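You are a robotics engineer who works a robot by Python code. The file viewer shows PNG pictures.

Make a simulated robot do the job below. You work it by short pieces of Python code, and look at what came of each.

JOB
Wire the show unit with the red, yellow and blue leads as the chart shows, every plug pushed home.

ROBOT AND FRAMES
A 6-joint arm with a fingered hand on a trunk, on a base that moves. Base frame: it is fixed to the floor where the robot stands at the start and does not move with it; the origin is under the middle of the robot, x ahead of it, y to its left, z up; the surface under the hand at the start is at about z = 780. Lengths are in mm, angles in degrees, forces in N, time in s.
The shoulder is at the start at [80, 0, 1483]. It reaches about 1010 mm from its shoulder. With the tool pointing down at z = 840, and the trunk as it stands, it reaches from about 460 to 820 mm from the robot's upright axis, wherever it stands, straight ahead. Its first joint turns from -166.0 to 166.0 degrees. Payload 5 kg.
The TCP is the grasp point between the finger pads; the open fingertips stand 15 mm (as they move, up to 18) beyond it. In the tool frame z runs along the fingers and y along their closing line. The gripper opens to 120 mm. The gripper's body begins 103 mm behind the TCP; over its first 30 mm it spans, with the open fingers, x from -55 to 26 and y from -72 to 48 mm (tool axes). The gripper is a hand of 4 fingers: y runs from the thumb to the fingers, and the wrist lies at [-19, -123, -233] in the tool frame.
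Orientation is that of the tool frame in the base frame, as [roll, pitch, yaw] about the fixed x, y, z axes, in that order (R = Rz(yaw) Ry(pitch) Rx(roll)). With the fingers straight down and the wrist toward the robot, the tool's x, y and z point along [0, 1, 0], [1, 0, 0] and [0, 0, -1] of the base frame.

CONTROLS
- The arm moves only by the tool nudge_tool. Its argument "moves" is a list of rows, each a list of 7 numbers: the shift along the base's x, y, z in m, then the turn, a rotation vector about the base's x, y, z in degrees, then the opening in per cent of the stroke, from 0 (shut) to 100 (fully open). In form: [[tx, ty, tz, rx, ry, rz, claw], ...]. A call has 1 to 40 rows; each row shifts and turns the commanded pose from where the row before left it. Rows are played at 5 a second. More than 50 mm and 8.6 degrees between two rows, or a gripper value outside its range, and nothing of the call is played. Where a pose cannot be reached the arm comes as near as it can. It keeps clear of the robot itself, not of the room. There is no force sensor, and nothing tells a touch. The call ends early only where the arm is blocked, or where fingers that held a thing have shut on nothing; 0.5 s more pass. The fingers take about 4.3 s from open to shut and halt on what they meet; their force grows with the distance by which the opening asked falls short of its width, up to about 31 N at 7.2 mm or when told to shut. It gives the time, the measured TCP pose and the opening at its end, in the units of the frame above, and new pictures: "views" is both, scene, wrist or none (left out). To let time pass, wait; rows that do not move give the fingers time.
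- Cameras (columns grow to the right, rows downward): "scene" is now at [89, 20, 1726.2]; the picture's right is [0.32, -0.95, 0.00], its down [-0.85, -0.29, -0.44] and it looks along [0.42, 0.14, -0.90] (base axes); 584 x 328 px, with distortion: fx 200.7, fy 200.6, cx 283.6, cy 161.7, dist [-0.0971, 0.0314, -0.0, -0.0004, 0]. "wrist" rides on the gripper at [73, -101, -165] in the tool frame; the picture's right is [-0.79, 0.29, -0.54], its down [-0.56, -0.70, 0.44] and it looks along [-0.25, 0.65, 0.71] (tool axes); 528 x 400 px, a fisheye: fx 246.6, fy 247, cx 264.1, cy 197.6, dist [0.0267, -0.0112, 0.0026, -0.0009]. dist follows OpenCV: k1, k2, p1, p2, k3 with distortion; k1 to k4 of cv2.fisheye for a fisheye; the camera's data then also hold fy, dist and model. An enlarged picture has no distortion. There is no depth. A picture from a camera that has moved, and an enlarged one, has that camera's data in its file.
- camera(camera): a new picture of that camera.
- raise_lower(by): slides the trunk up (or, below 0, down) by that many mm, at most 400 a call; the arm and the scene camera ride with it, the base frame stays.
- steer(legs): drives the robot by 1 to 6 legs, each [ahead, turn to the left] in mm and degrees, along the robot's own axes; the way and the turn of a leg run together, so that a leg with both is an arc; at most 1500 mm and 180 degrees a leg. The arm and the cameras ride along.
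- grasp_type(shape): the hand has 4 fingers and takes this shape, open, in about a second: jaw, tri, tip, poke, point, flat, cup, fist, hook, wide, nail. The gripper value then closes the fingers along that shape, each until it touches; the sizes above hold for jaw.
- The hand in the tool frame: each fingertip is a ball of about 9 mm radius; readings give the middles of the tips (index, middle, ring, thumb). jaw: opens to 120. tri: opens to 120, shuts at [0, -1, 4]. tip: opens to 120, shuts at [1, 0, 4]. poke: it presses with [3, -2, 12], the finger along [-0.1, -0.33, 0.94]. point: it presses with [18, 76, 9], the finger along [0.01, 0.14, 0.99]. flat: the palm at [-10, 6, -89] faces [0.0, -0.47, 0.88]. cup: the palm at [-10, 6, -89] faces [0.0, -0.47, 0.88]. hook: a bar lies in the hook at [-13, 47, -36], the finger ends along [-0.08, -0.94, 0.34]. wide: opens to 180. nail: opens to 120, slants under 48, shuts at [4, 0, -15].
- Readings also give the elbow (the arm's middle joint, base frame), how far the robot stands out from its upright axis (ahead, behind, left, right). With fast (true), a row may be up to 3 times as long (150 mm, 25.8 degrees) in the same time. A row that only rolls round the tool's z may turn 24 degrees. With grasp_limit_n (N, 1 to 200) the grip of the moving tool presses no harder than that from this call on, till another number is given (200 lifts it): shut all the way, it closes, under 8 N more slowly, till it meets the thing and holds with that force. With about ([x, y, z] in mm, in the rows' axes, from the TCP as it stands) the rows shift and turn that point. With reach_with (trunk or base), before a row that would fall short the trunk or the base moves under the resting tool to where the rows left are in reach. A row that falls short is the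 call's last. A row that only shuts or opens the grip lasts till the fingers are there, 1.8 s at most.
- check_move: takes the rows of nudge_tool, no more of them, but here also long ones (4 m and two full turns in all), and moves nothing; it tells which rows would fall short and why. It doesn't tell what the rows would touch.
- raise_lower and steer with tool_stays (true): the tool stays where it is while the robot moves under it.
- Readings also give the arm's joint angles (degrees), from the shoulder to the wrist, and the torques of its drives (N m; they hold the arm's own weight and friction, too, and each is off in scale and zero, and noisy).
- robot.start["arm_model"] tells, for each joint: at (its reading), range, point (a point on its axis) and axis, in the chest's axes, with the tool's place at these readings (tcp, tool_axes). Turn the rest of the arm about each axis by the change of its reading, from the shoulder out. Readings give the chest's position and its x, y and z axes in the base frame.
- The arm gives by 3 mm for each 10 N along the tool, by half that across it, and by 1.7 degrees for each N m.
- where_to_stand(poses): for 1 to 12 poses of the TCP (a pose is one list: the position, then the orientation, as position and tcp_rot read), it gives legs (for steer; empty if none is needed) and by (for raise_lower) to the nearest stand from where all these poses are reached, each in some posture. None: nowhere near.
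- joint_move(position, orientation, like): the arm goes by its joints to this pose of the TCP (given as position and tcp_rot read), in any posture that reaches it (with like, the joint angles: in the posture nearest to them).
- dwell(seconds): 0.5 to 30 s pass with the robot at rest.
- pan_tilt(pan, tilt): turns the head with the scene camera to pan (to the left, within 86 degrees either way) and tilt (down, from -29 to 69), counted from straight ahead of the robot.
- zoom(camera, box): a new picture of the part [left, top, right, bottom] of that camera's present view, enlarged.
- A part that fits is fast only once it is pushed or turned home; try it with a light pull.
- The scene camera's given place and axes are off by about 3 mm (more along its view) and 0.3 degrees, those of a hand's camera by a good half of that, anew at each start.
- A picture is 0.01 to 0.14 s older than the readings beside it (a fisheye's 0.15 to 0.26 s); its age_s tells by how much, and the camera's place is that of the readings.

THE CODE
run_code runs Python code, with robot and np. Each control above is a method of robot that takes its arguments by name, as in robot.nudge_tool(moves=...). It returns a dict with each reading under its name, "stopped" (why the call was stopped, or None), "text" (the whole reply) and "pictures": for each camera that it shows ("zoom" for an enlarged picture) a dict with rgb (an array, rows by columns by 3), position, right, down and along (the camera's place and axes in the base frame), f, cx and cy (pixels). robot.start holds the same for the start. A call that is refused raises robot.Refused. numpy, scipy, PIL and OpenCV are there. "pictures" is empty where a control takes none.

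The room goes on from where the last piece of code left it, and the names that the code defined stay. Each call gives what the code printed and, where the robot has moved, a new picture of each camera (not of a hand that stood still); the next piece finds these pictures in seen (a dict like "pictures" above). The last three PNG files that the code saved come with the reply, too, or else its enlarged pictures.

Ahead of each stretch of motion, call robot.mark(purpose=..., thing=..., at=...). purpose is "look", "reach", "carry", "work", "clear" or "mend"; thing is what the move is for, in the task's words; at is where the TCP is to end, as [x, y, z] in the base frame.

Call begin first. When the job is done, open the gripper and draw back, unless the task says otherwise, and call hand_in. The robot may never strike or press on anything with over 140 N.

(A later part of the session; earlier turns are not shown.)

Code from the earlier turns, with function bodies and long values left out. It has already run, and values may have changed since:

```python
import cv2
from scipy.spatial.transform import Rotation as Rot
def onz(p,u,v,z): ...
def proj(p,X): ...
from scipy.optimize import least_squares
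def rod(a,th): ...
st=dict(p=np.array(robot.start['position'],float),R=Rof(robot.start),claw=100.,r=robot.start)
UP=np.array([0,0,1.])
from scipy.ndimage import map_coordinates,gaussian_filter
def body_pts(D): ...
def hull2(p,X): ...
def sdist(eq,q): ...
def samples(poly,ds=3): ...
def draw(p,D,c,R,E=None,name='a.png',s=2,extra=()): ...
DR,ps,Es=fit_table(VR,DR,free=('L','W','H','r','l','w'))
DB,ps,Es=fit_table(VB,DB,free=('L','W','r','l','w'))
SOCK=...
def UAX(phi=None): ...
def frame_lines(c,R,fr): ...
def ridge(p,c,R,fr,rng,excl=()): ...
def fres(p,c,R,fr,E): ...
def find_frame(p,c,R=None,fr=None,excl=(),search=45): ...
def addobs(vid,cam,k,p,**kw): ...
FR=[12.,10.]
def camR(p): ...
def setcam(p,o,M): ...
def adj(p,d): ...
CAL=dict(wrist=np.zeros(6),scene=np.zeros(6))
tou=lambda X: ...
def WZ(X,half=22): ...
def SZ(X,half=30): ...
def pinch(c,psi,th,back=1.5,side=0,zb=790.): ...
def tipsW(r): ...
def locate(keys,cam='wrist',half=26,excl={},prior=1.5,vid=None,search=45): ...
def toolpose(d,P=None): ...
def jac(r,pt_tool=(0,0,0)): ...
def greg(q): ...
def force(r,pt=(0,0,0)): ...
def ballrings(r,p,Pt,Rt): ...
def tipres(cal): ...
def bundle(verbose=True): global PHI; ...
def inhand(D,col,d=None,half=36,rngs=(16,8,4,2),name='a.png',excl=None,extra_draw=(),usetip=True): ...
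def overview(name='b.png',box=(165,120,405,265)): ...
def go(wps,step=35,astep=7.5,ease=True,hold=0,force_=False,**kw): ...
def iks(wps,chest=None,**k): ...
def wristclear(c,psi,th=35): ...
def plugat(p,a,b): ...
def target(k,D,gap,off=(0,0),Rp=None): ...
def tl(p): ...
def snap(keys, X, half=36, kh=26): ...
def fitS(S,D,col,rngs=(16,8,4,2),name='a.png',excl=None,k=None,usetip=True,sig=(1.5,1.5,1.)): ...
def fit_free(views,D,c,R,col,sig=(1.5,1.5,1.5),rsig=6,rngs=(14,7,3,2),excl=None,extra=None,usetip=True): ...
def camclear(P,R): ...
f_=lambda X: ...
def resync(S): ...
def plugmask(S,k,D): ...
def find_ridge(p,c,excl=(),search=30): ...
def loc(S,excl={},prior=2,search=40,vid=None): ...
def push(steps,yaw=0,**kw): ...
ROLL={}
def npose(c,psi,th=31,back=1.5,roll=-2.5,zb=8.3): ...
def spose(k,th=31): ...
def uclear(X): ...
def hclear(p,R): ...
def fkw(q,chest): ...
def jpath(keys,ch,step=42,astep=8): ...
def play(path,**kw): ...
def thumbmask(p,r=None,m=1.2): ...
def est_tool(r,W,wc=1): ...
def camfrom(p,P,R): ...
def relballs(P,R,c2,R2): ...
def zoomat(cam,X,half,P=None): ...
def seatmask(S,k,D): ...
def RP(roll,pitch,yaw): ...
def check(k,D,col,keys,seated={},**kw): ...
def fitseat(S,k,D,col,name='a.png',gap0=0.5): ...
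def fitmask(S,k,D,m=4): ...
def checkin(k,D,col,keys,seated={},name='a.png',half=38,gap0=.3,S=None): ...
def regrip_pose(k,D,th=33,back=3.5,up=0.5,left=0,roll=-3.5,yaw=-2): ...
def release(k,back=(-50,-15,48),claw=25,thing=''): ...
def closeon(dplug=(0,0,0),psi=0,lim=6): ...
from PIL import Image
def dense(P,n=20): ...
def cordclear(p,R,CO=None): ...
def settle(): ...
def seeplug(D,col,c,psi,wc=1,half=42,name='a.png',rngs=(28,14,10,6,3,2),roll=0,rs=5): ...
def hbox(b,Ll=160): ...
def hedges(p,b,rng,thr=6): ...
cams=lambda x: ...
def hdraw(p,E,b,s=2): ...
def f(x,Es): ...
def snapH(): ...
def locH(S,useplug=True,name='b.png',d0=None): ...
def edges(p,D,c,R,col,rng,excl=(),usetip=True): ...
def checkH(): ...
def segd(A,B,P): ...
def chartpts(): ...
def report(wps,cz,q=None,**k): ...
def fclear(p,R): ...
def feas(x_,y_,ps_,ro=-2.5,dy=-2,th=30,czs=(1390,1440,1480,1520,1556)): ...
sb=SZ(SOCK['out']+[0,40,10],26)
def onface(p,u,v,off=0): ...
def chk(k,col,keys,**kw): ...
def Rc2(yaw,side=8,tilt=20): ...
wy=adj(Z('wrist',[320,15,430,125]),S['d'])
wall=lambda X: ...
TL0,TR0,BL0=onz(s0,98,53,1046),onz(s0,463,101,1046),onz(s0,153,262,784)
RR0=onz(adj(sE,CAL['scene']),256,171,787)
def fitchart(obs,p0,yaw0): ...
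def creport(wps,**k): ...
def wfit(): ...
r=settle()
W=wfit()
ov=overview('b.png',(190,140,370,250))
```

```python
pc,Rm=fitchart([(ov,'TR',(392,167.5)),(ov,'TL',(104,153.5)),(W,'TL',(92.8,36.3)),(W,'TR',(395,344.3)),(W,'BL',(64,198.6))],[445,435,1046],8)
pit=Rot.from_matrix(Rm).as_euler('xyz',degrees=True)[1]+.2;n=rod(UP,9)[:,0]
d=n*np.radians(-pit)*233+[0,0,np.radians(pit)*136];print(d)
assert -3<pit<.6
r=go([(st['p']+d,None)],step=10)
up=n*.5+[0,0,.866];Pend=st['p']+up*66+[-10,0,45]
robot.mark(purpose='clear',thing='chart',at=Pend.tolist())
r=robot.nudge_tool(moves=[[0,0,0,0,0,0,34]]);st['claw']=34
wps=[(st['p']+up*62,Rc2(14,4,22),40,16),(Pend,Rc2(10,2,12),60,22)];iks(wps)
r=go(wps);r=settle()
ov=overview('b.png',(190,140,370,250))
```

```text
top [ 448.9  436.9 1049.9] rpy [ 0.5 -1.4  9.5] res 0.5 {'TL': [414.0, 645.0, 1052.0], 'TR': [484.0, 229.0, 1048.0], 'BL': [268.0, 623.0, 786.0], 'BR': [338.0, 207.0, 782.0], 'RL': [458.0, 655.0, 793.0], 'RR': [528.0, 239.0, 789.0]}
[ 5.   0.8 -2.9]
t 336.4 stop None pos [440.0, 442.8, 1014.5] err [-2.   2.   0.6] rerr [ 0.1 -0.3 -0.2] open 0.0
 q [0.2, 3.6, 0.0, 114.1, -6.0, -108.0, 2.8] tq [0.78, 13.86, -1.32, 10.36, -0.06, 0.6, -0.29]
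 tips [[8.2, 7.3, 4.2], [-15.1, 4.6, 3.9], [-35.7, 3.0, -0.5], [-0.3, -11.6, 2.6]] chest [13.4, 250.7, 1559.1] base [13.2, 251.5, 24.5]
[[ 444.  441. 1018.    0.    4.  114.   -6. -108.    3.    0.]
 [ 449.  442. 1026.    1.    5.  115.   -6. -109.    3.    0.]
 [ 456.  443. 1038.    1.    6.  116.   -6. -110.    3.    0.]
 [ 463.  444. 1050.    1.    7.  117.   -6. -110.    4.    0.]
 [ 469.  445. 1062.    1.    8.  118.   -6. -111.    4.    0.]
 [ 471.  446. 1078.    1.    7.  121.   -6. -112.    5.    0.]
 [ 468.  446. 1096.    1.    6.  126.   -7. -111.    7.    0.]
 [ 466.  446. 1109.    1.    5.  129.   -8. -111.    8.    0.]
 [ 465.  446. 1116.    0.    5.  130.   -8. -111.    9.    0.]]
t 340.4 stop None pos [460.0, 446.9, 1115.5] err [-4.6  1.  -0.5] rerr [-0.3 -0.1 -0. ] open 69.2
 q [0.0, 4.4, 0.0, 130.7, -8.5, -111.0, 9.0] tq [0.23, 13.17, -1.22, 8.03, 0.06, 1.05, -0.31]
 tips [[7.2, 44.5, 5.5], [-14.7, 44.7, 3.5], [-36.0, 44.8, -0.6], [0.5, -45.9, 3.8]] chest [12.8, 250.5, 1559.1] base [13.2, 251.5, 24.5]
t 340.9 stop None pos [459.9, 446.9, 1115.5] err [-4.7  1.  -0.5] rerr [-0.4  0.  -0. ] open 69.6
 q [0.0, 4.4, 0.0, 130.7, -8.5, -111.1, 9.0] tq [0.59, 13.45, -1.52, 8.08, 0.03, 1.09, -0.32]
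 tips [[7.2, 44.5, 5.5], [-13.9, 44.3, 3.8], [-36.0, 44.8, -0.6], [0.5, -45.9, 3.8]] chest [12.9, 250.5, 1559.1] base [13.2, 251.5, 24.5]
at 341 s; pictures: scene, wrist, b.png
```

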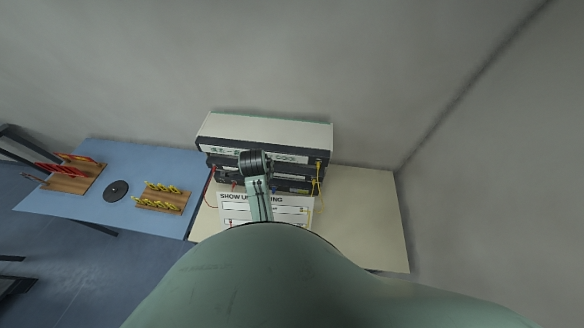

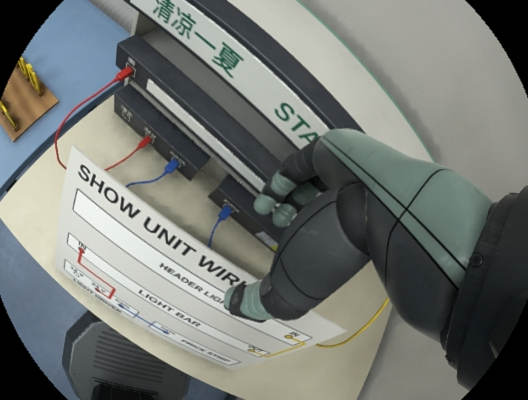

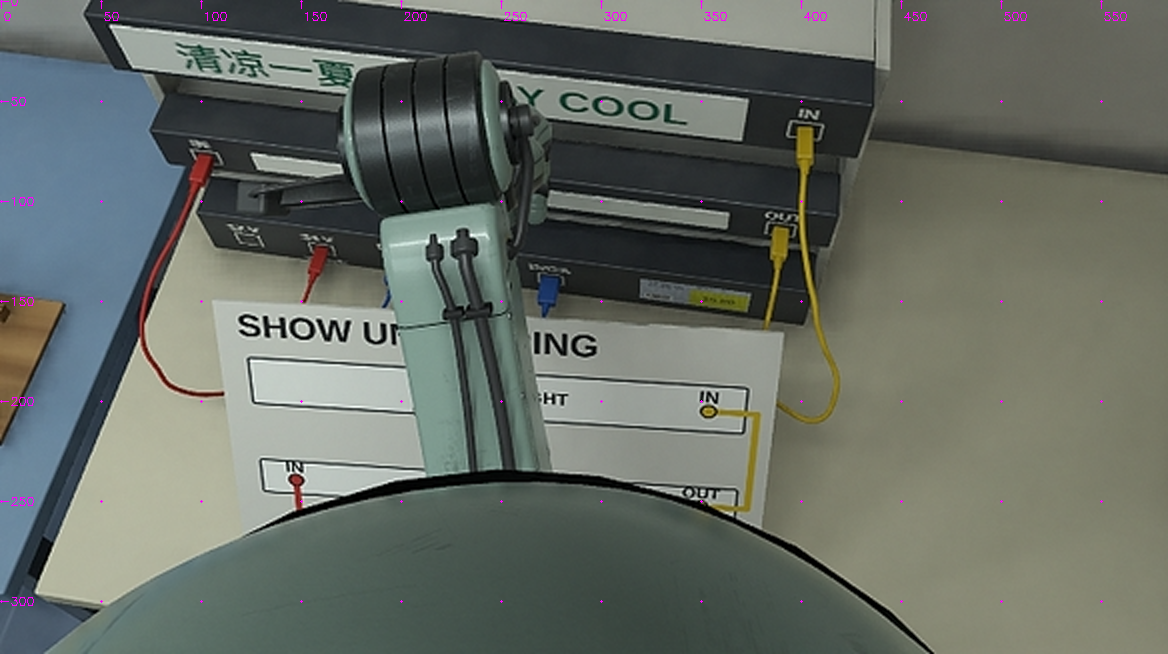

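```python
Wr=robot.camera(camera='wrist')['pictures']['wrist'];W=adj(Wr,CAL['wrist'])
pc,Rm=fitchart([(ov,'TR',(392.5,166.5)),(ov,'TL',(106.5,150)),(W,'TL',(71,146)),(W,'TR',(346,331)),(W,'BL',(59,275))],[450,435,1046],8)
ims=[];ROLL.update(v24=12,lbin=3,out=3)
for k,D,col in (('lbin',DR,'red'),('v24',DR,'red'),('d1',DB,'blue'),('d2',DB,'blue')):
    print(k);S=dict(W=Wr,plug=zoomat('wrist',SOCK[k]-UAX()[:,0]*12,22,Wr),ks={k:zoomat('wrist',SOCK[k],16,Wr)})
    try:
        checkin(k,D,col,[k],{k:D},S=S,name='t.png');ims.append(np.array(Image.open('t.png').resize((560,560),Image.LANCZOS))[...,:3])
    except Exception as e: print(e);ims.append(cv2.resize(S['plug']['rgb'],(560,560)))
for k in ('hdr','out'):
    z=SZ(SOCK[k]-UAX()[:,0]*10,14);fr=frame_lines(SOCK[k],UAX(),FR)
    ims.append(cv2.resize(np.clip(z['rgb'][:,128:456]*1.4,0,255).astype(np.uint8),(560,560),interpolation=cv2.INTER_CUBIC))
import os;os.remove('t.png')
Image.fromarray(np.vstack([np.hstack(ims[:3]),np.hstack(ims[3:])])).save('final.png')
print('hand clear of chart top',round(min((st['p']+st['R']@np.array(t))[2] for t in st['r']['fingertips'])-9-1047),'unit',hclear(st['p'],st['R']))
```

```text
top [ 452.7  439.4 1044.6] rpy [-2.   1.6  8.5] res 3.1 {'TL': [421.0, 648.0, 1037.0], 'TR': [484.0, 231.0, 1052.0], 'BL': [263.0, 615.0, 780.0], 'BR': [326.0, 198.0, 794.0], 'RL': [454.0, 643.0, 776.0], 'RR': [517.0, 227.0, 791.0]}
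lbin
loc dp [ 0.4  0.7 -0.9] dr [0.06, 0.06, -0.19] rms 0.17 [[13, 21, 5, 12]]
fit c [573.1 748.3 960.4] rpy [ 6.9 -0.9  4.8] med 0.2 [[65, 0]]
 SEAT face [-0.17, 0.02, 0.15] [ 6.9 -0.9  0.8] | tool-cmd [-4.1  0.2  0.7] camclear 227.0
 balls in plug frame [array([ -93.9, -262.1,  175.7]), array([-180.7, -273.4,  199.4])]
v24
loc dp [ 0.4  0.7 -1.6] dr [0.06, 0.05, -0.21] rms 0.3 [[5, 9, 0, 7]]
fit c [579.1 673.4 812.4] rpy [18.1 -0.1  4.4] med 0.21 [[56, 0]]
 SEAT face [0.38, 0.01, 0.01] [18.1 -0.1  0.3] | tool-cmd [-4.   0.2  0. ] camclear 227.0
 balls in plug frame [array([ -93.7, -106.7,  339. ]), array([-180.7, -114.1,  363.4])]
d1
skip d1 [0, 2, 0, 1]
skip d1 [0, 2, 0, 1]
loc dp [0. 0. 0.] dr [0.0, 0.0, 0.0] rms 0.0 []
fit c [584.6 594.  812.4] rpy [ 3.1 -0.2  4. ] med 0.3 [[60, 0]]
 SEAT face [0.16, 0.64, 0.05] [ 3.1 -0.2 -0.1] | tool-cmd [-4.1 -0.4  1.8] camclear 227.5
 balls in plug frame [array([ -92. , -112.8,  297.2]), array([-178.9, -127.2,  318.9])]
d2
skip d2 [0, 1, 0, 1]
skip d2 [0, 1, 0, 1]
loc dp [0. 0. 0.] dr [0.0, 0.0, 0.0] rms 0.0 []
fit c [596.2 442.9 812.5] rpy [1.4 0.2 4.8] med 0.25 [[55, 0]]
 SEAT face [0.81, -0.21, 0.02] [1.4 0.2 0.7] | tool-cmd [-4.1 -0.4  1.8] camclear 227.5
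 balls in plug frame [array([-94.4,  31.3, 289.4]), array([-181.5,   17.5,  310.1])]
hand clear of chart top 45 unit (73, 321)
at 341 s; pictures: final.png
```

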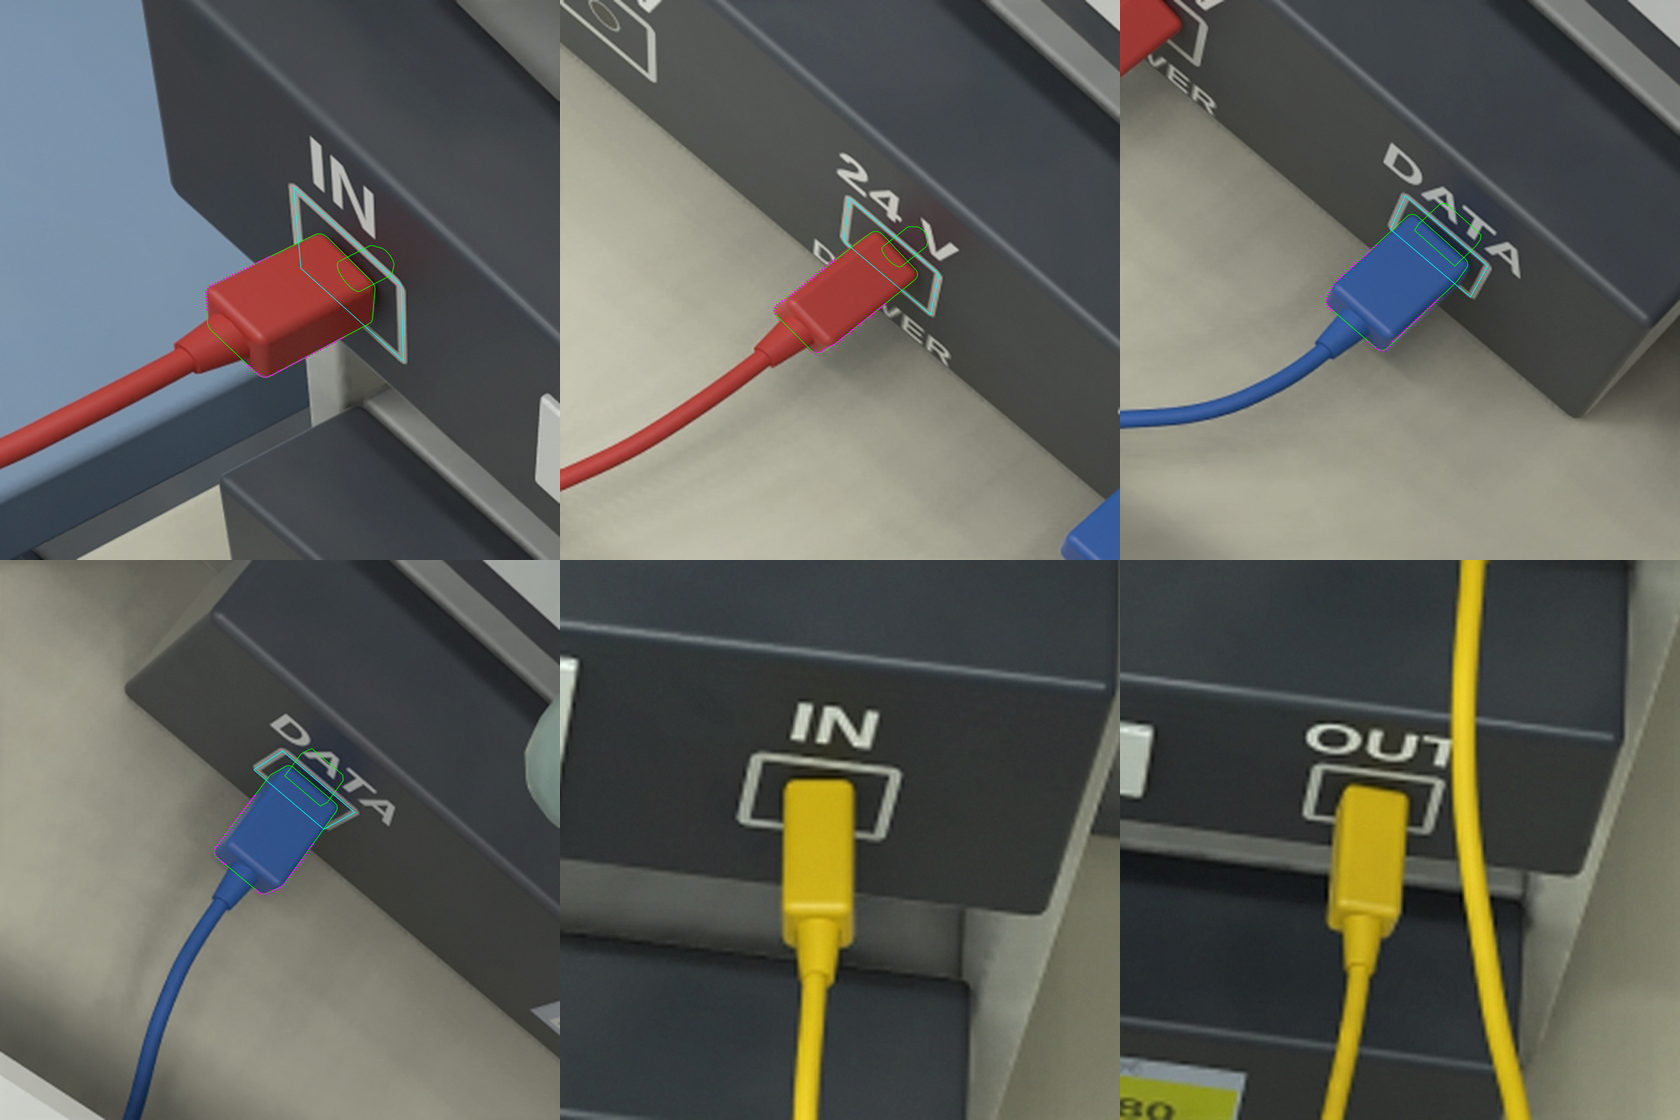

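```python
Pend=np.array([415,440,1180.]);wps=[(Pend,Rc2(10,0,-6),100)];iks(wps)
robot.mark(purpose='clear',thing='show unit and chart',at=Pend.tolist())
r=go(wps,step=22,astep=5);r=settle()
ov=overview('b.png',(190,140,370,250))
for k,ro in (('hdr',-16),('out',3)):
    raw=zoomat('scene',SOCK[k]-UAX()[:,0]*10,14);p=adj(raw,CAL['scene']);cs_=SOCK[k]-UAX()[:,0]*DR['L']/2;Rs_=UAX()@rod([1,0,0],ro)
    E=find_ridge(p,SOCK[k],[hull2(p,(body_pts(DR)*1.5)@Rs_.T+cs_)[0]],30)
    d=least_squares(lambda d:np.r_[fres(adj(raw,CAL['scene']+np.r_[d,0,0,0]),SOCK[k],UAX(),FR,E),d/3],np.zeros(3),loss='soft_l1').x;p=adj(raw,CAL['scene']+np.r_[d,0,0,0])
    c2,R2,Es=fit_free([p],DR,cs_,Rs_,'yellow',sig=(3,.2,.1),rsig=np.array([3,1,1.5]),rngs=(10,5,3),usetip=False);print(k,'face',UAX().T@(c2+R2@[DR['L']/2,0,0]-SOCK[k]))
print('chart top corners moved',onz(ov,106.5,150,1046)-TL0,onz(ov,392.5,166.5,1046)-TR0,'unit clear',hclear(st['p'],st['R']))
```

```text
[[ 459.  445. 1123.   -0.    3.  133.   -8. -110.    9.    0.]
 [ 448.  444. 1138.   -1.    1.  138.  -10. -109.   10.    0.]
 [ 432.  442. 1158.   -3.   -3.  145.  -12. -106.   11.    0.]
 [ 421.  441. 1173.   -6.   -5.  147.  -14. -104.   12.    9.]
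 [ 415.  440. 1180.   -7.   -5.  147.  -16. -104.   13.   19.]]
Traceback (most recent call last):
  File "code192", line 3, in <module>
    r=go(wps,step=22,astep=5);r=settle()
  File "code42", line 7, in go
    if not ck.startswith('every') and not force_: raise RuntimeError(ck)
                                                  ^^^^^^^^^^^^^^^^^^^^^^
RuntimeError: would fall short: row 5, 6 (row 5: joint 3 at its end (1 is at the shoulder); short by 13.0 mm and 3.0 degrees; no clear posture reaches the last pose from here; it does with the base -100.0 mm ahead and 0.0 to the left; it does with the tool turned by [-15.0, -3.0, -2.0] degrees about the base axes; with reach_with the robot looks for a place from which the rows are in reach)
fingertips at the last pose, as now bent (base frame): [[456.0, 458.0, 1181.0], [459.0, 436.0, 1182.0], [463.0, 414.0, 1186.0], [368.0, 434.0, 1173.0]]
at 341 s; pictures: scene, wrist
```

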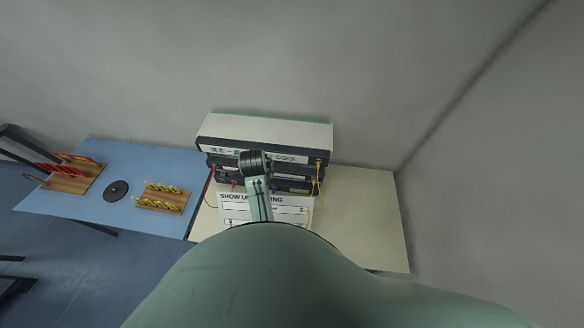

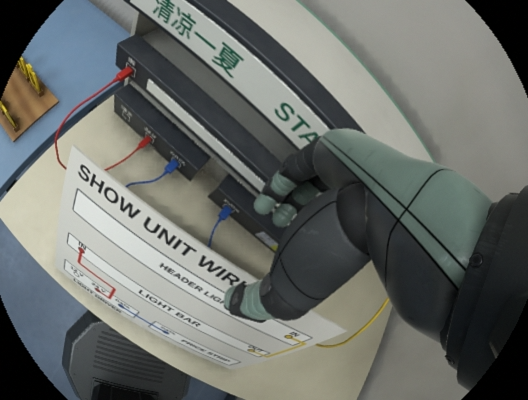

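```python
Pend=np.array([430,440,1162.]);wps=[(Pend,Rc2(10,0,4),100)];iks(wps)
robot.mark(purpose='clear',thing='show unit and chart',at=Pend.tolist())
r=go(wps,step=22,astep=5);r=settle()
ov=overview('b.png',(190,140,370,250))
for k,ro in (('hdr',-16),('out',3)):
    raw=zoomat('scene',SOCK[k]-UAX()[:,0]*10,14);p=adj(raw,CAL['scene']);cs_=SOCK[k]-UAX()[:,0]*DR['L']/2;Rs_=UAX()@rod([1,0,0],ro)
    E=find_ridge(p,SOCK[k],[hull2(p,(body_pts(DR)*1.3)@Rs_.T+cs_)[0]],30)
    d=least_squares(lambda d:np.r_[fres(adj(raw,CAL['scene']+np.r_[d,0,0,0]),SOCK[k],UAX(),FR,E),d/3],np.zeros(3),loss='soft_l1').x;p=adj(raw,CAL['scene']+np.r_[d,0,0,0])
    c2,R2,Es=fit_free([p],DR,cs_,Rs_,'yellow',sig=(3,.2,.1),rsig=np.array([3,1,1.5]),rngs=(10,5,3),usetip=False);print(k,'face',UAX().T@(c2+R2@[DR['L']/2,0,0]-SOCK[k]))
print('chart top corners moved',onz(ov,106.5,150,1046)-TL0,onz(ov,392.5,166.5,1046)-TR0,'unit clear',hclear(st['p'],st['R']))
```

```text
[[ 447.  443. 1139.   -0.    2.  137.   -9. -111.    9.    0.]
 [ 430.  440. 1162.   -2.   -0.  144.   -9. -111.   10.    0.]]
t 342.3 stop None pos [427.8, 442.3, 1161.9] err [-2.2  2.3 -0.1] rerr [-0.   0.  -0.2] open 103.2
 q [-2.1, -0.4, 0.0, 144.2, -9.9, -111.6, 10.6] tq [1.04, 10.13, -1.44, 7.72, 0.11, 1.31, -0.34]
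 tips [[8.1, 61.1, 4.9], [-13.9, 60.3, 3.9], [-36.4, 61.9, -0.1], [-1.3, -61.9, 3.4]] chest [13.0, 250.6, 1559.1] base [13.2, 251.5, 24.5]
t 342.9 stop None pos [428.1, 442.2, 1161.8] err [-1.9  2.2 -0.2] rerr [-0.   0.1 -0.2] open 118.4
 q [-2.0, -0.4, 0.0, 144.1, -9.8, -111.7, 10.6] tq [0.52, 10.57, -1.77, 7.78, -0.02, 1.41, -0.31]
 tips [[8.4, 68.8, 3.9], [-14.3, 69.2, 4.6], [-35.7, 69.1, -0.2], [0.1, -69.5, 1.9]] chest [13.1, 250.5, 1559.1] base [13.2, 251.5, 24.5]
fit c [ 610.1  238.6 1108.4] rpy [-10.5   0.3   5.9] med 0.27 [[43, 0]]
hdr face [-0.   0.5 -0.1]
fit c [609.1 238.5 960.5] rpy [3.1 0.1 4. ] med 0.25 [[64, 0]]
out face [-1.   0.2 -0. ]
chart top corners moved [-11.9   9.5   0. ] [-17.2   8.6   0. ] unit clear (125, 369)
at 343 s; pictures: scene, wrist, b.png
```

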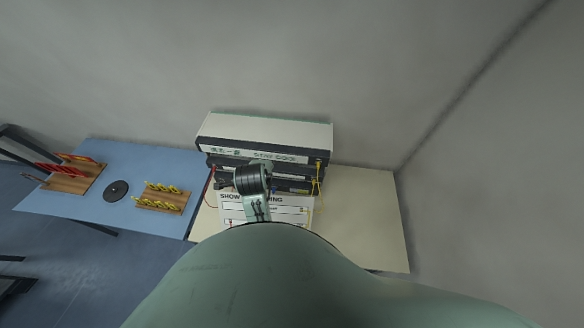

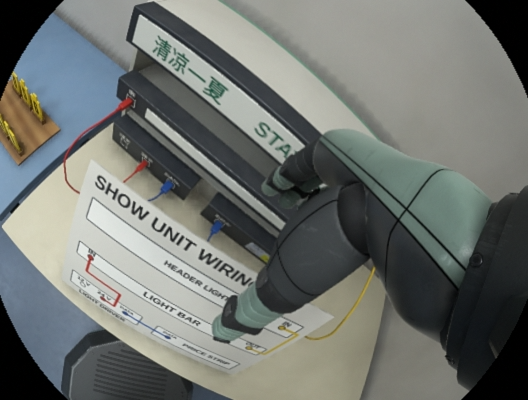

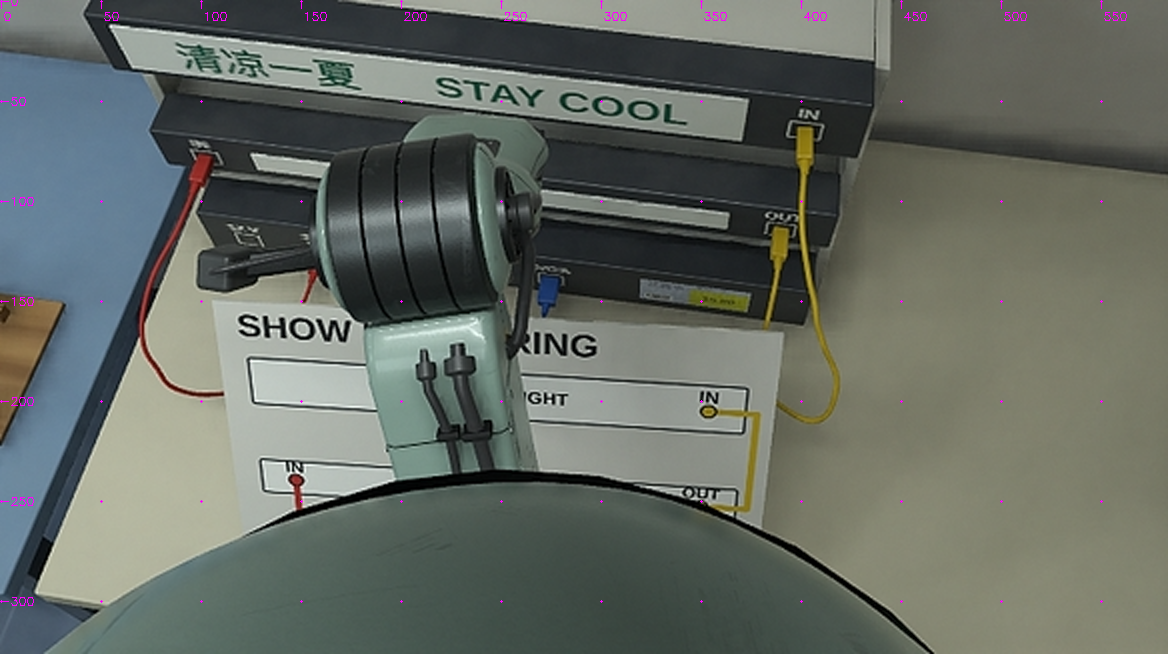

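```python
k='out';cs_=SOCK[k]-UAX()[:,0]*DR['L']/2;Rs_=UAX()@rod([1,0,0],3)
tiles=[]
for nm,p0 in (('now',adj(zoomat('scene',SOCK[k]-UAX()[:,0]*10,14),CAL['scene'])),('now2',adj(zoomat('scene',SOCK[k]-UAX()[:,0]*10,24),CAL['scene'])),('t256',sb)):
    # frame position by template score, plug masked
    g=gaussian_filter(p0['rgb'].astype(float).min(2),1.);q,_=samples(proj(p0,frame_lines(SOCK[k],UAX(),FR)),1)
    q=q[sdist(hull2(p0,(body_pts(DR)*[1,1.25,1.1])@Rs_.T+cs_)[1],q)>1]
    dd=np.mgrid[-10:10.01:.2,-10:10.01:.2].reshape(2,-1).T
    sc=map_coordinates(g,[q[None,:,1]+dd[:,None,1],q[None,:,0]+dd[:,None,0]],order=1).mean(1);sh=dd[sc.argmax()]
    p=dict(p0);p['cx']=p0['cx']+sh[0];p['cy']=p0['cy']+sh[1]
    c2,R2,Es=fit_free([p],DR,cs_,Rs_,'yellow',sig=(3,.2,.1),rsig=np.array([3,1,1.5]),rngs=(10,5,3),usetip=False);print(nm,sh,'face',UAX().T@(c2+R2@[DR['L']/2,0,0]-SOCK[k]))
    if nm=='now':
        f_=frame_lines(SOCK[k],UAX(),FR);draw(p,DR,cs_,Rs_,Es[0],'a.png',extra=[np.vstack([f_,f_[:1]])])
Image.fromarray(np.hstack([cv2.resize(wy['rgb'][v-40:v+40,u-25:u+65],None,fx=8,fy=8,interpolation=cv2.INTER_CUBIC) for u,v in ((45,408),(78,190))])).save('c.png')
```

```text
fit c [609.6 238.5 960.5] rpy [3.2 0.1 4. ] med 0.25 [[63, 0]]
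now [-1.   2.2] face [-0.5  0.2 -0. ]
fit c [609.7 238.4 960.5] rpy [3.3 0.1 3.9] med 0.24 [[53, 0]]
now2 [-1.2  1.6] face [-0.5  0.1 -0. ]
fit c [609.6 238.4 960.5] rpy [3.1 0.1 3.7] med 0.25 [[55, 0]]
t256 [-1.6  0.2] face [-0.5  0.1 -0. ]
at 343 s; pictures: a.png, c.png
```

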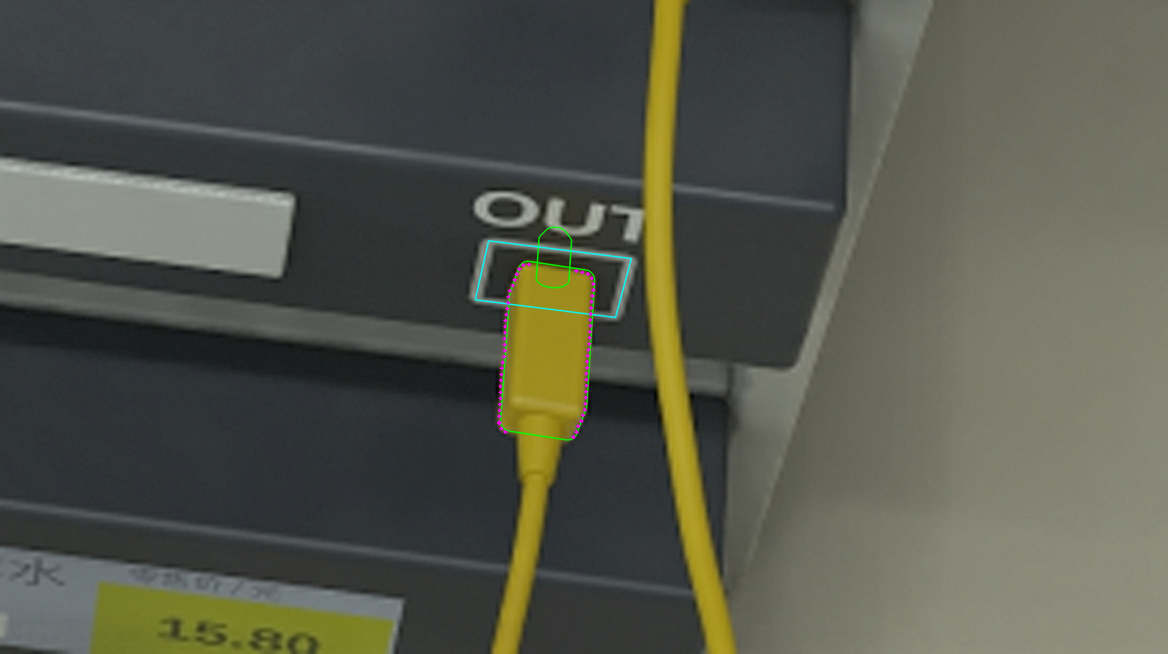

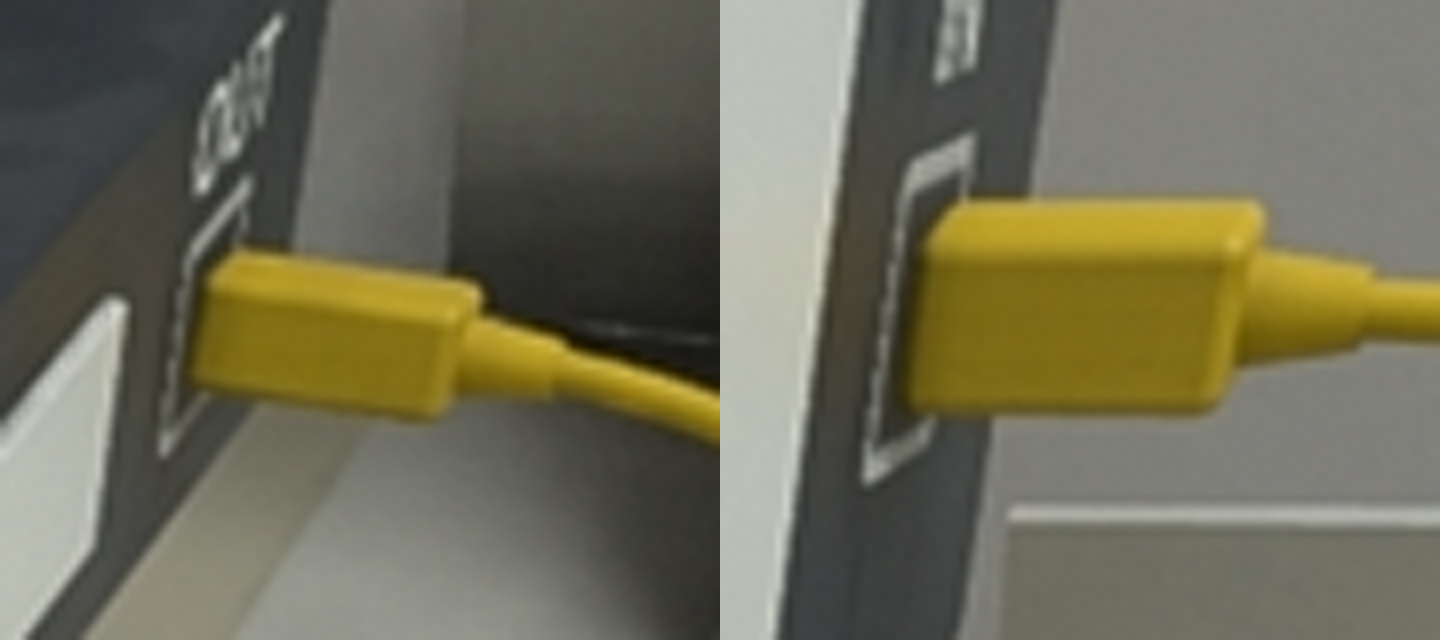

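Request:
hand_in()

```text
Handed in.
```

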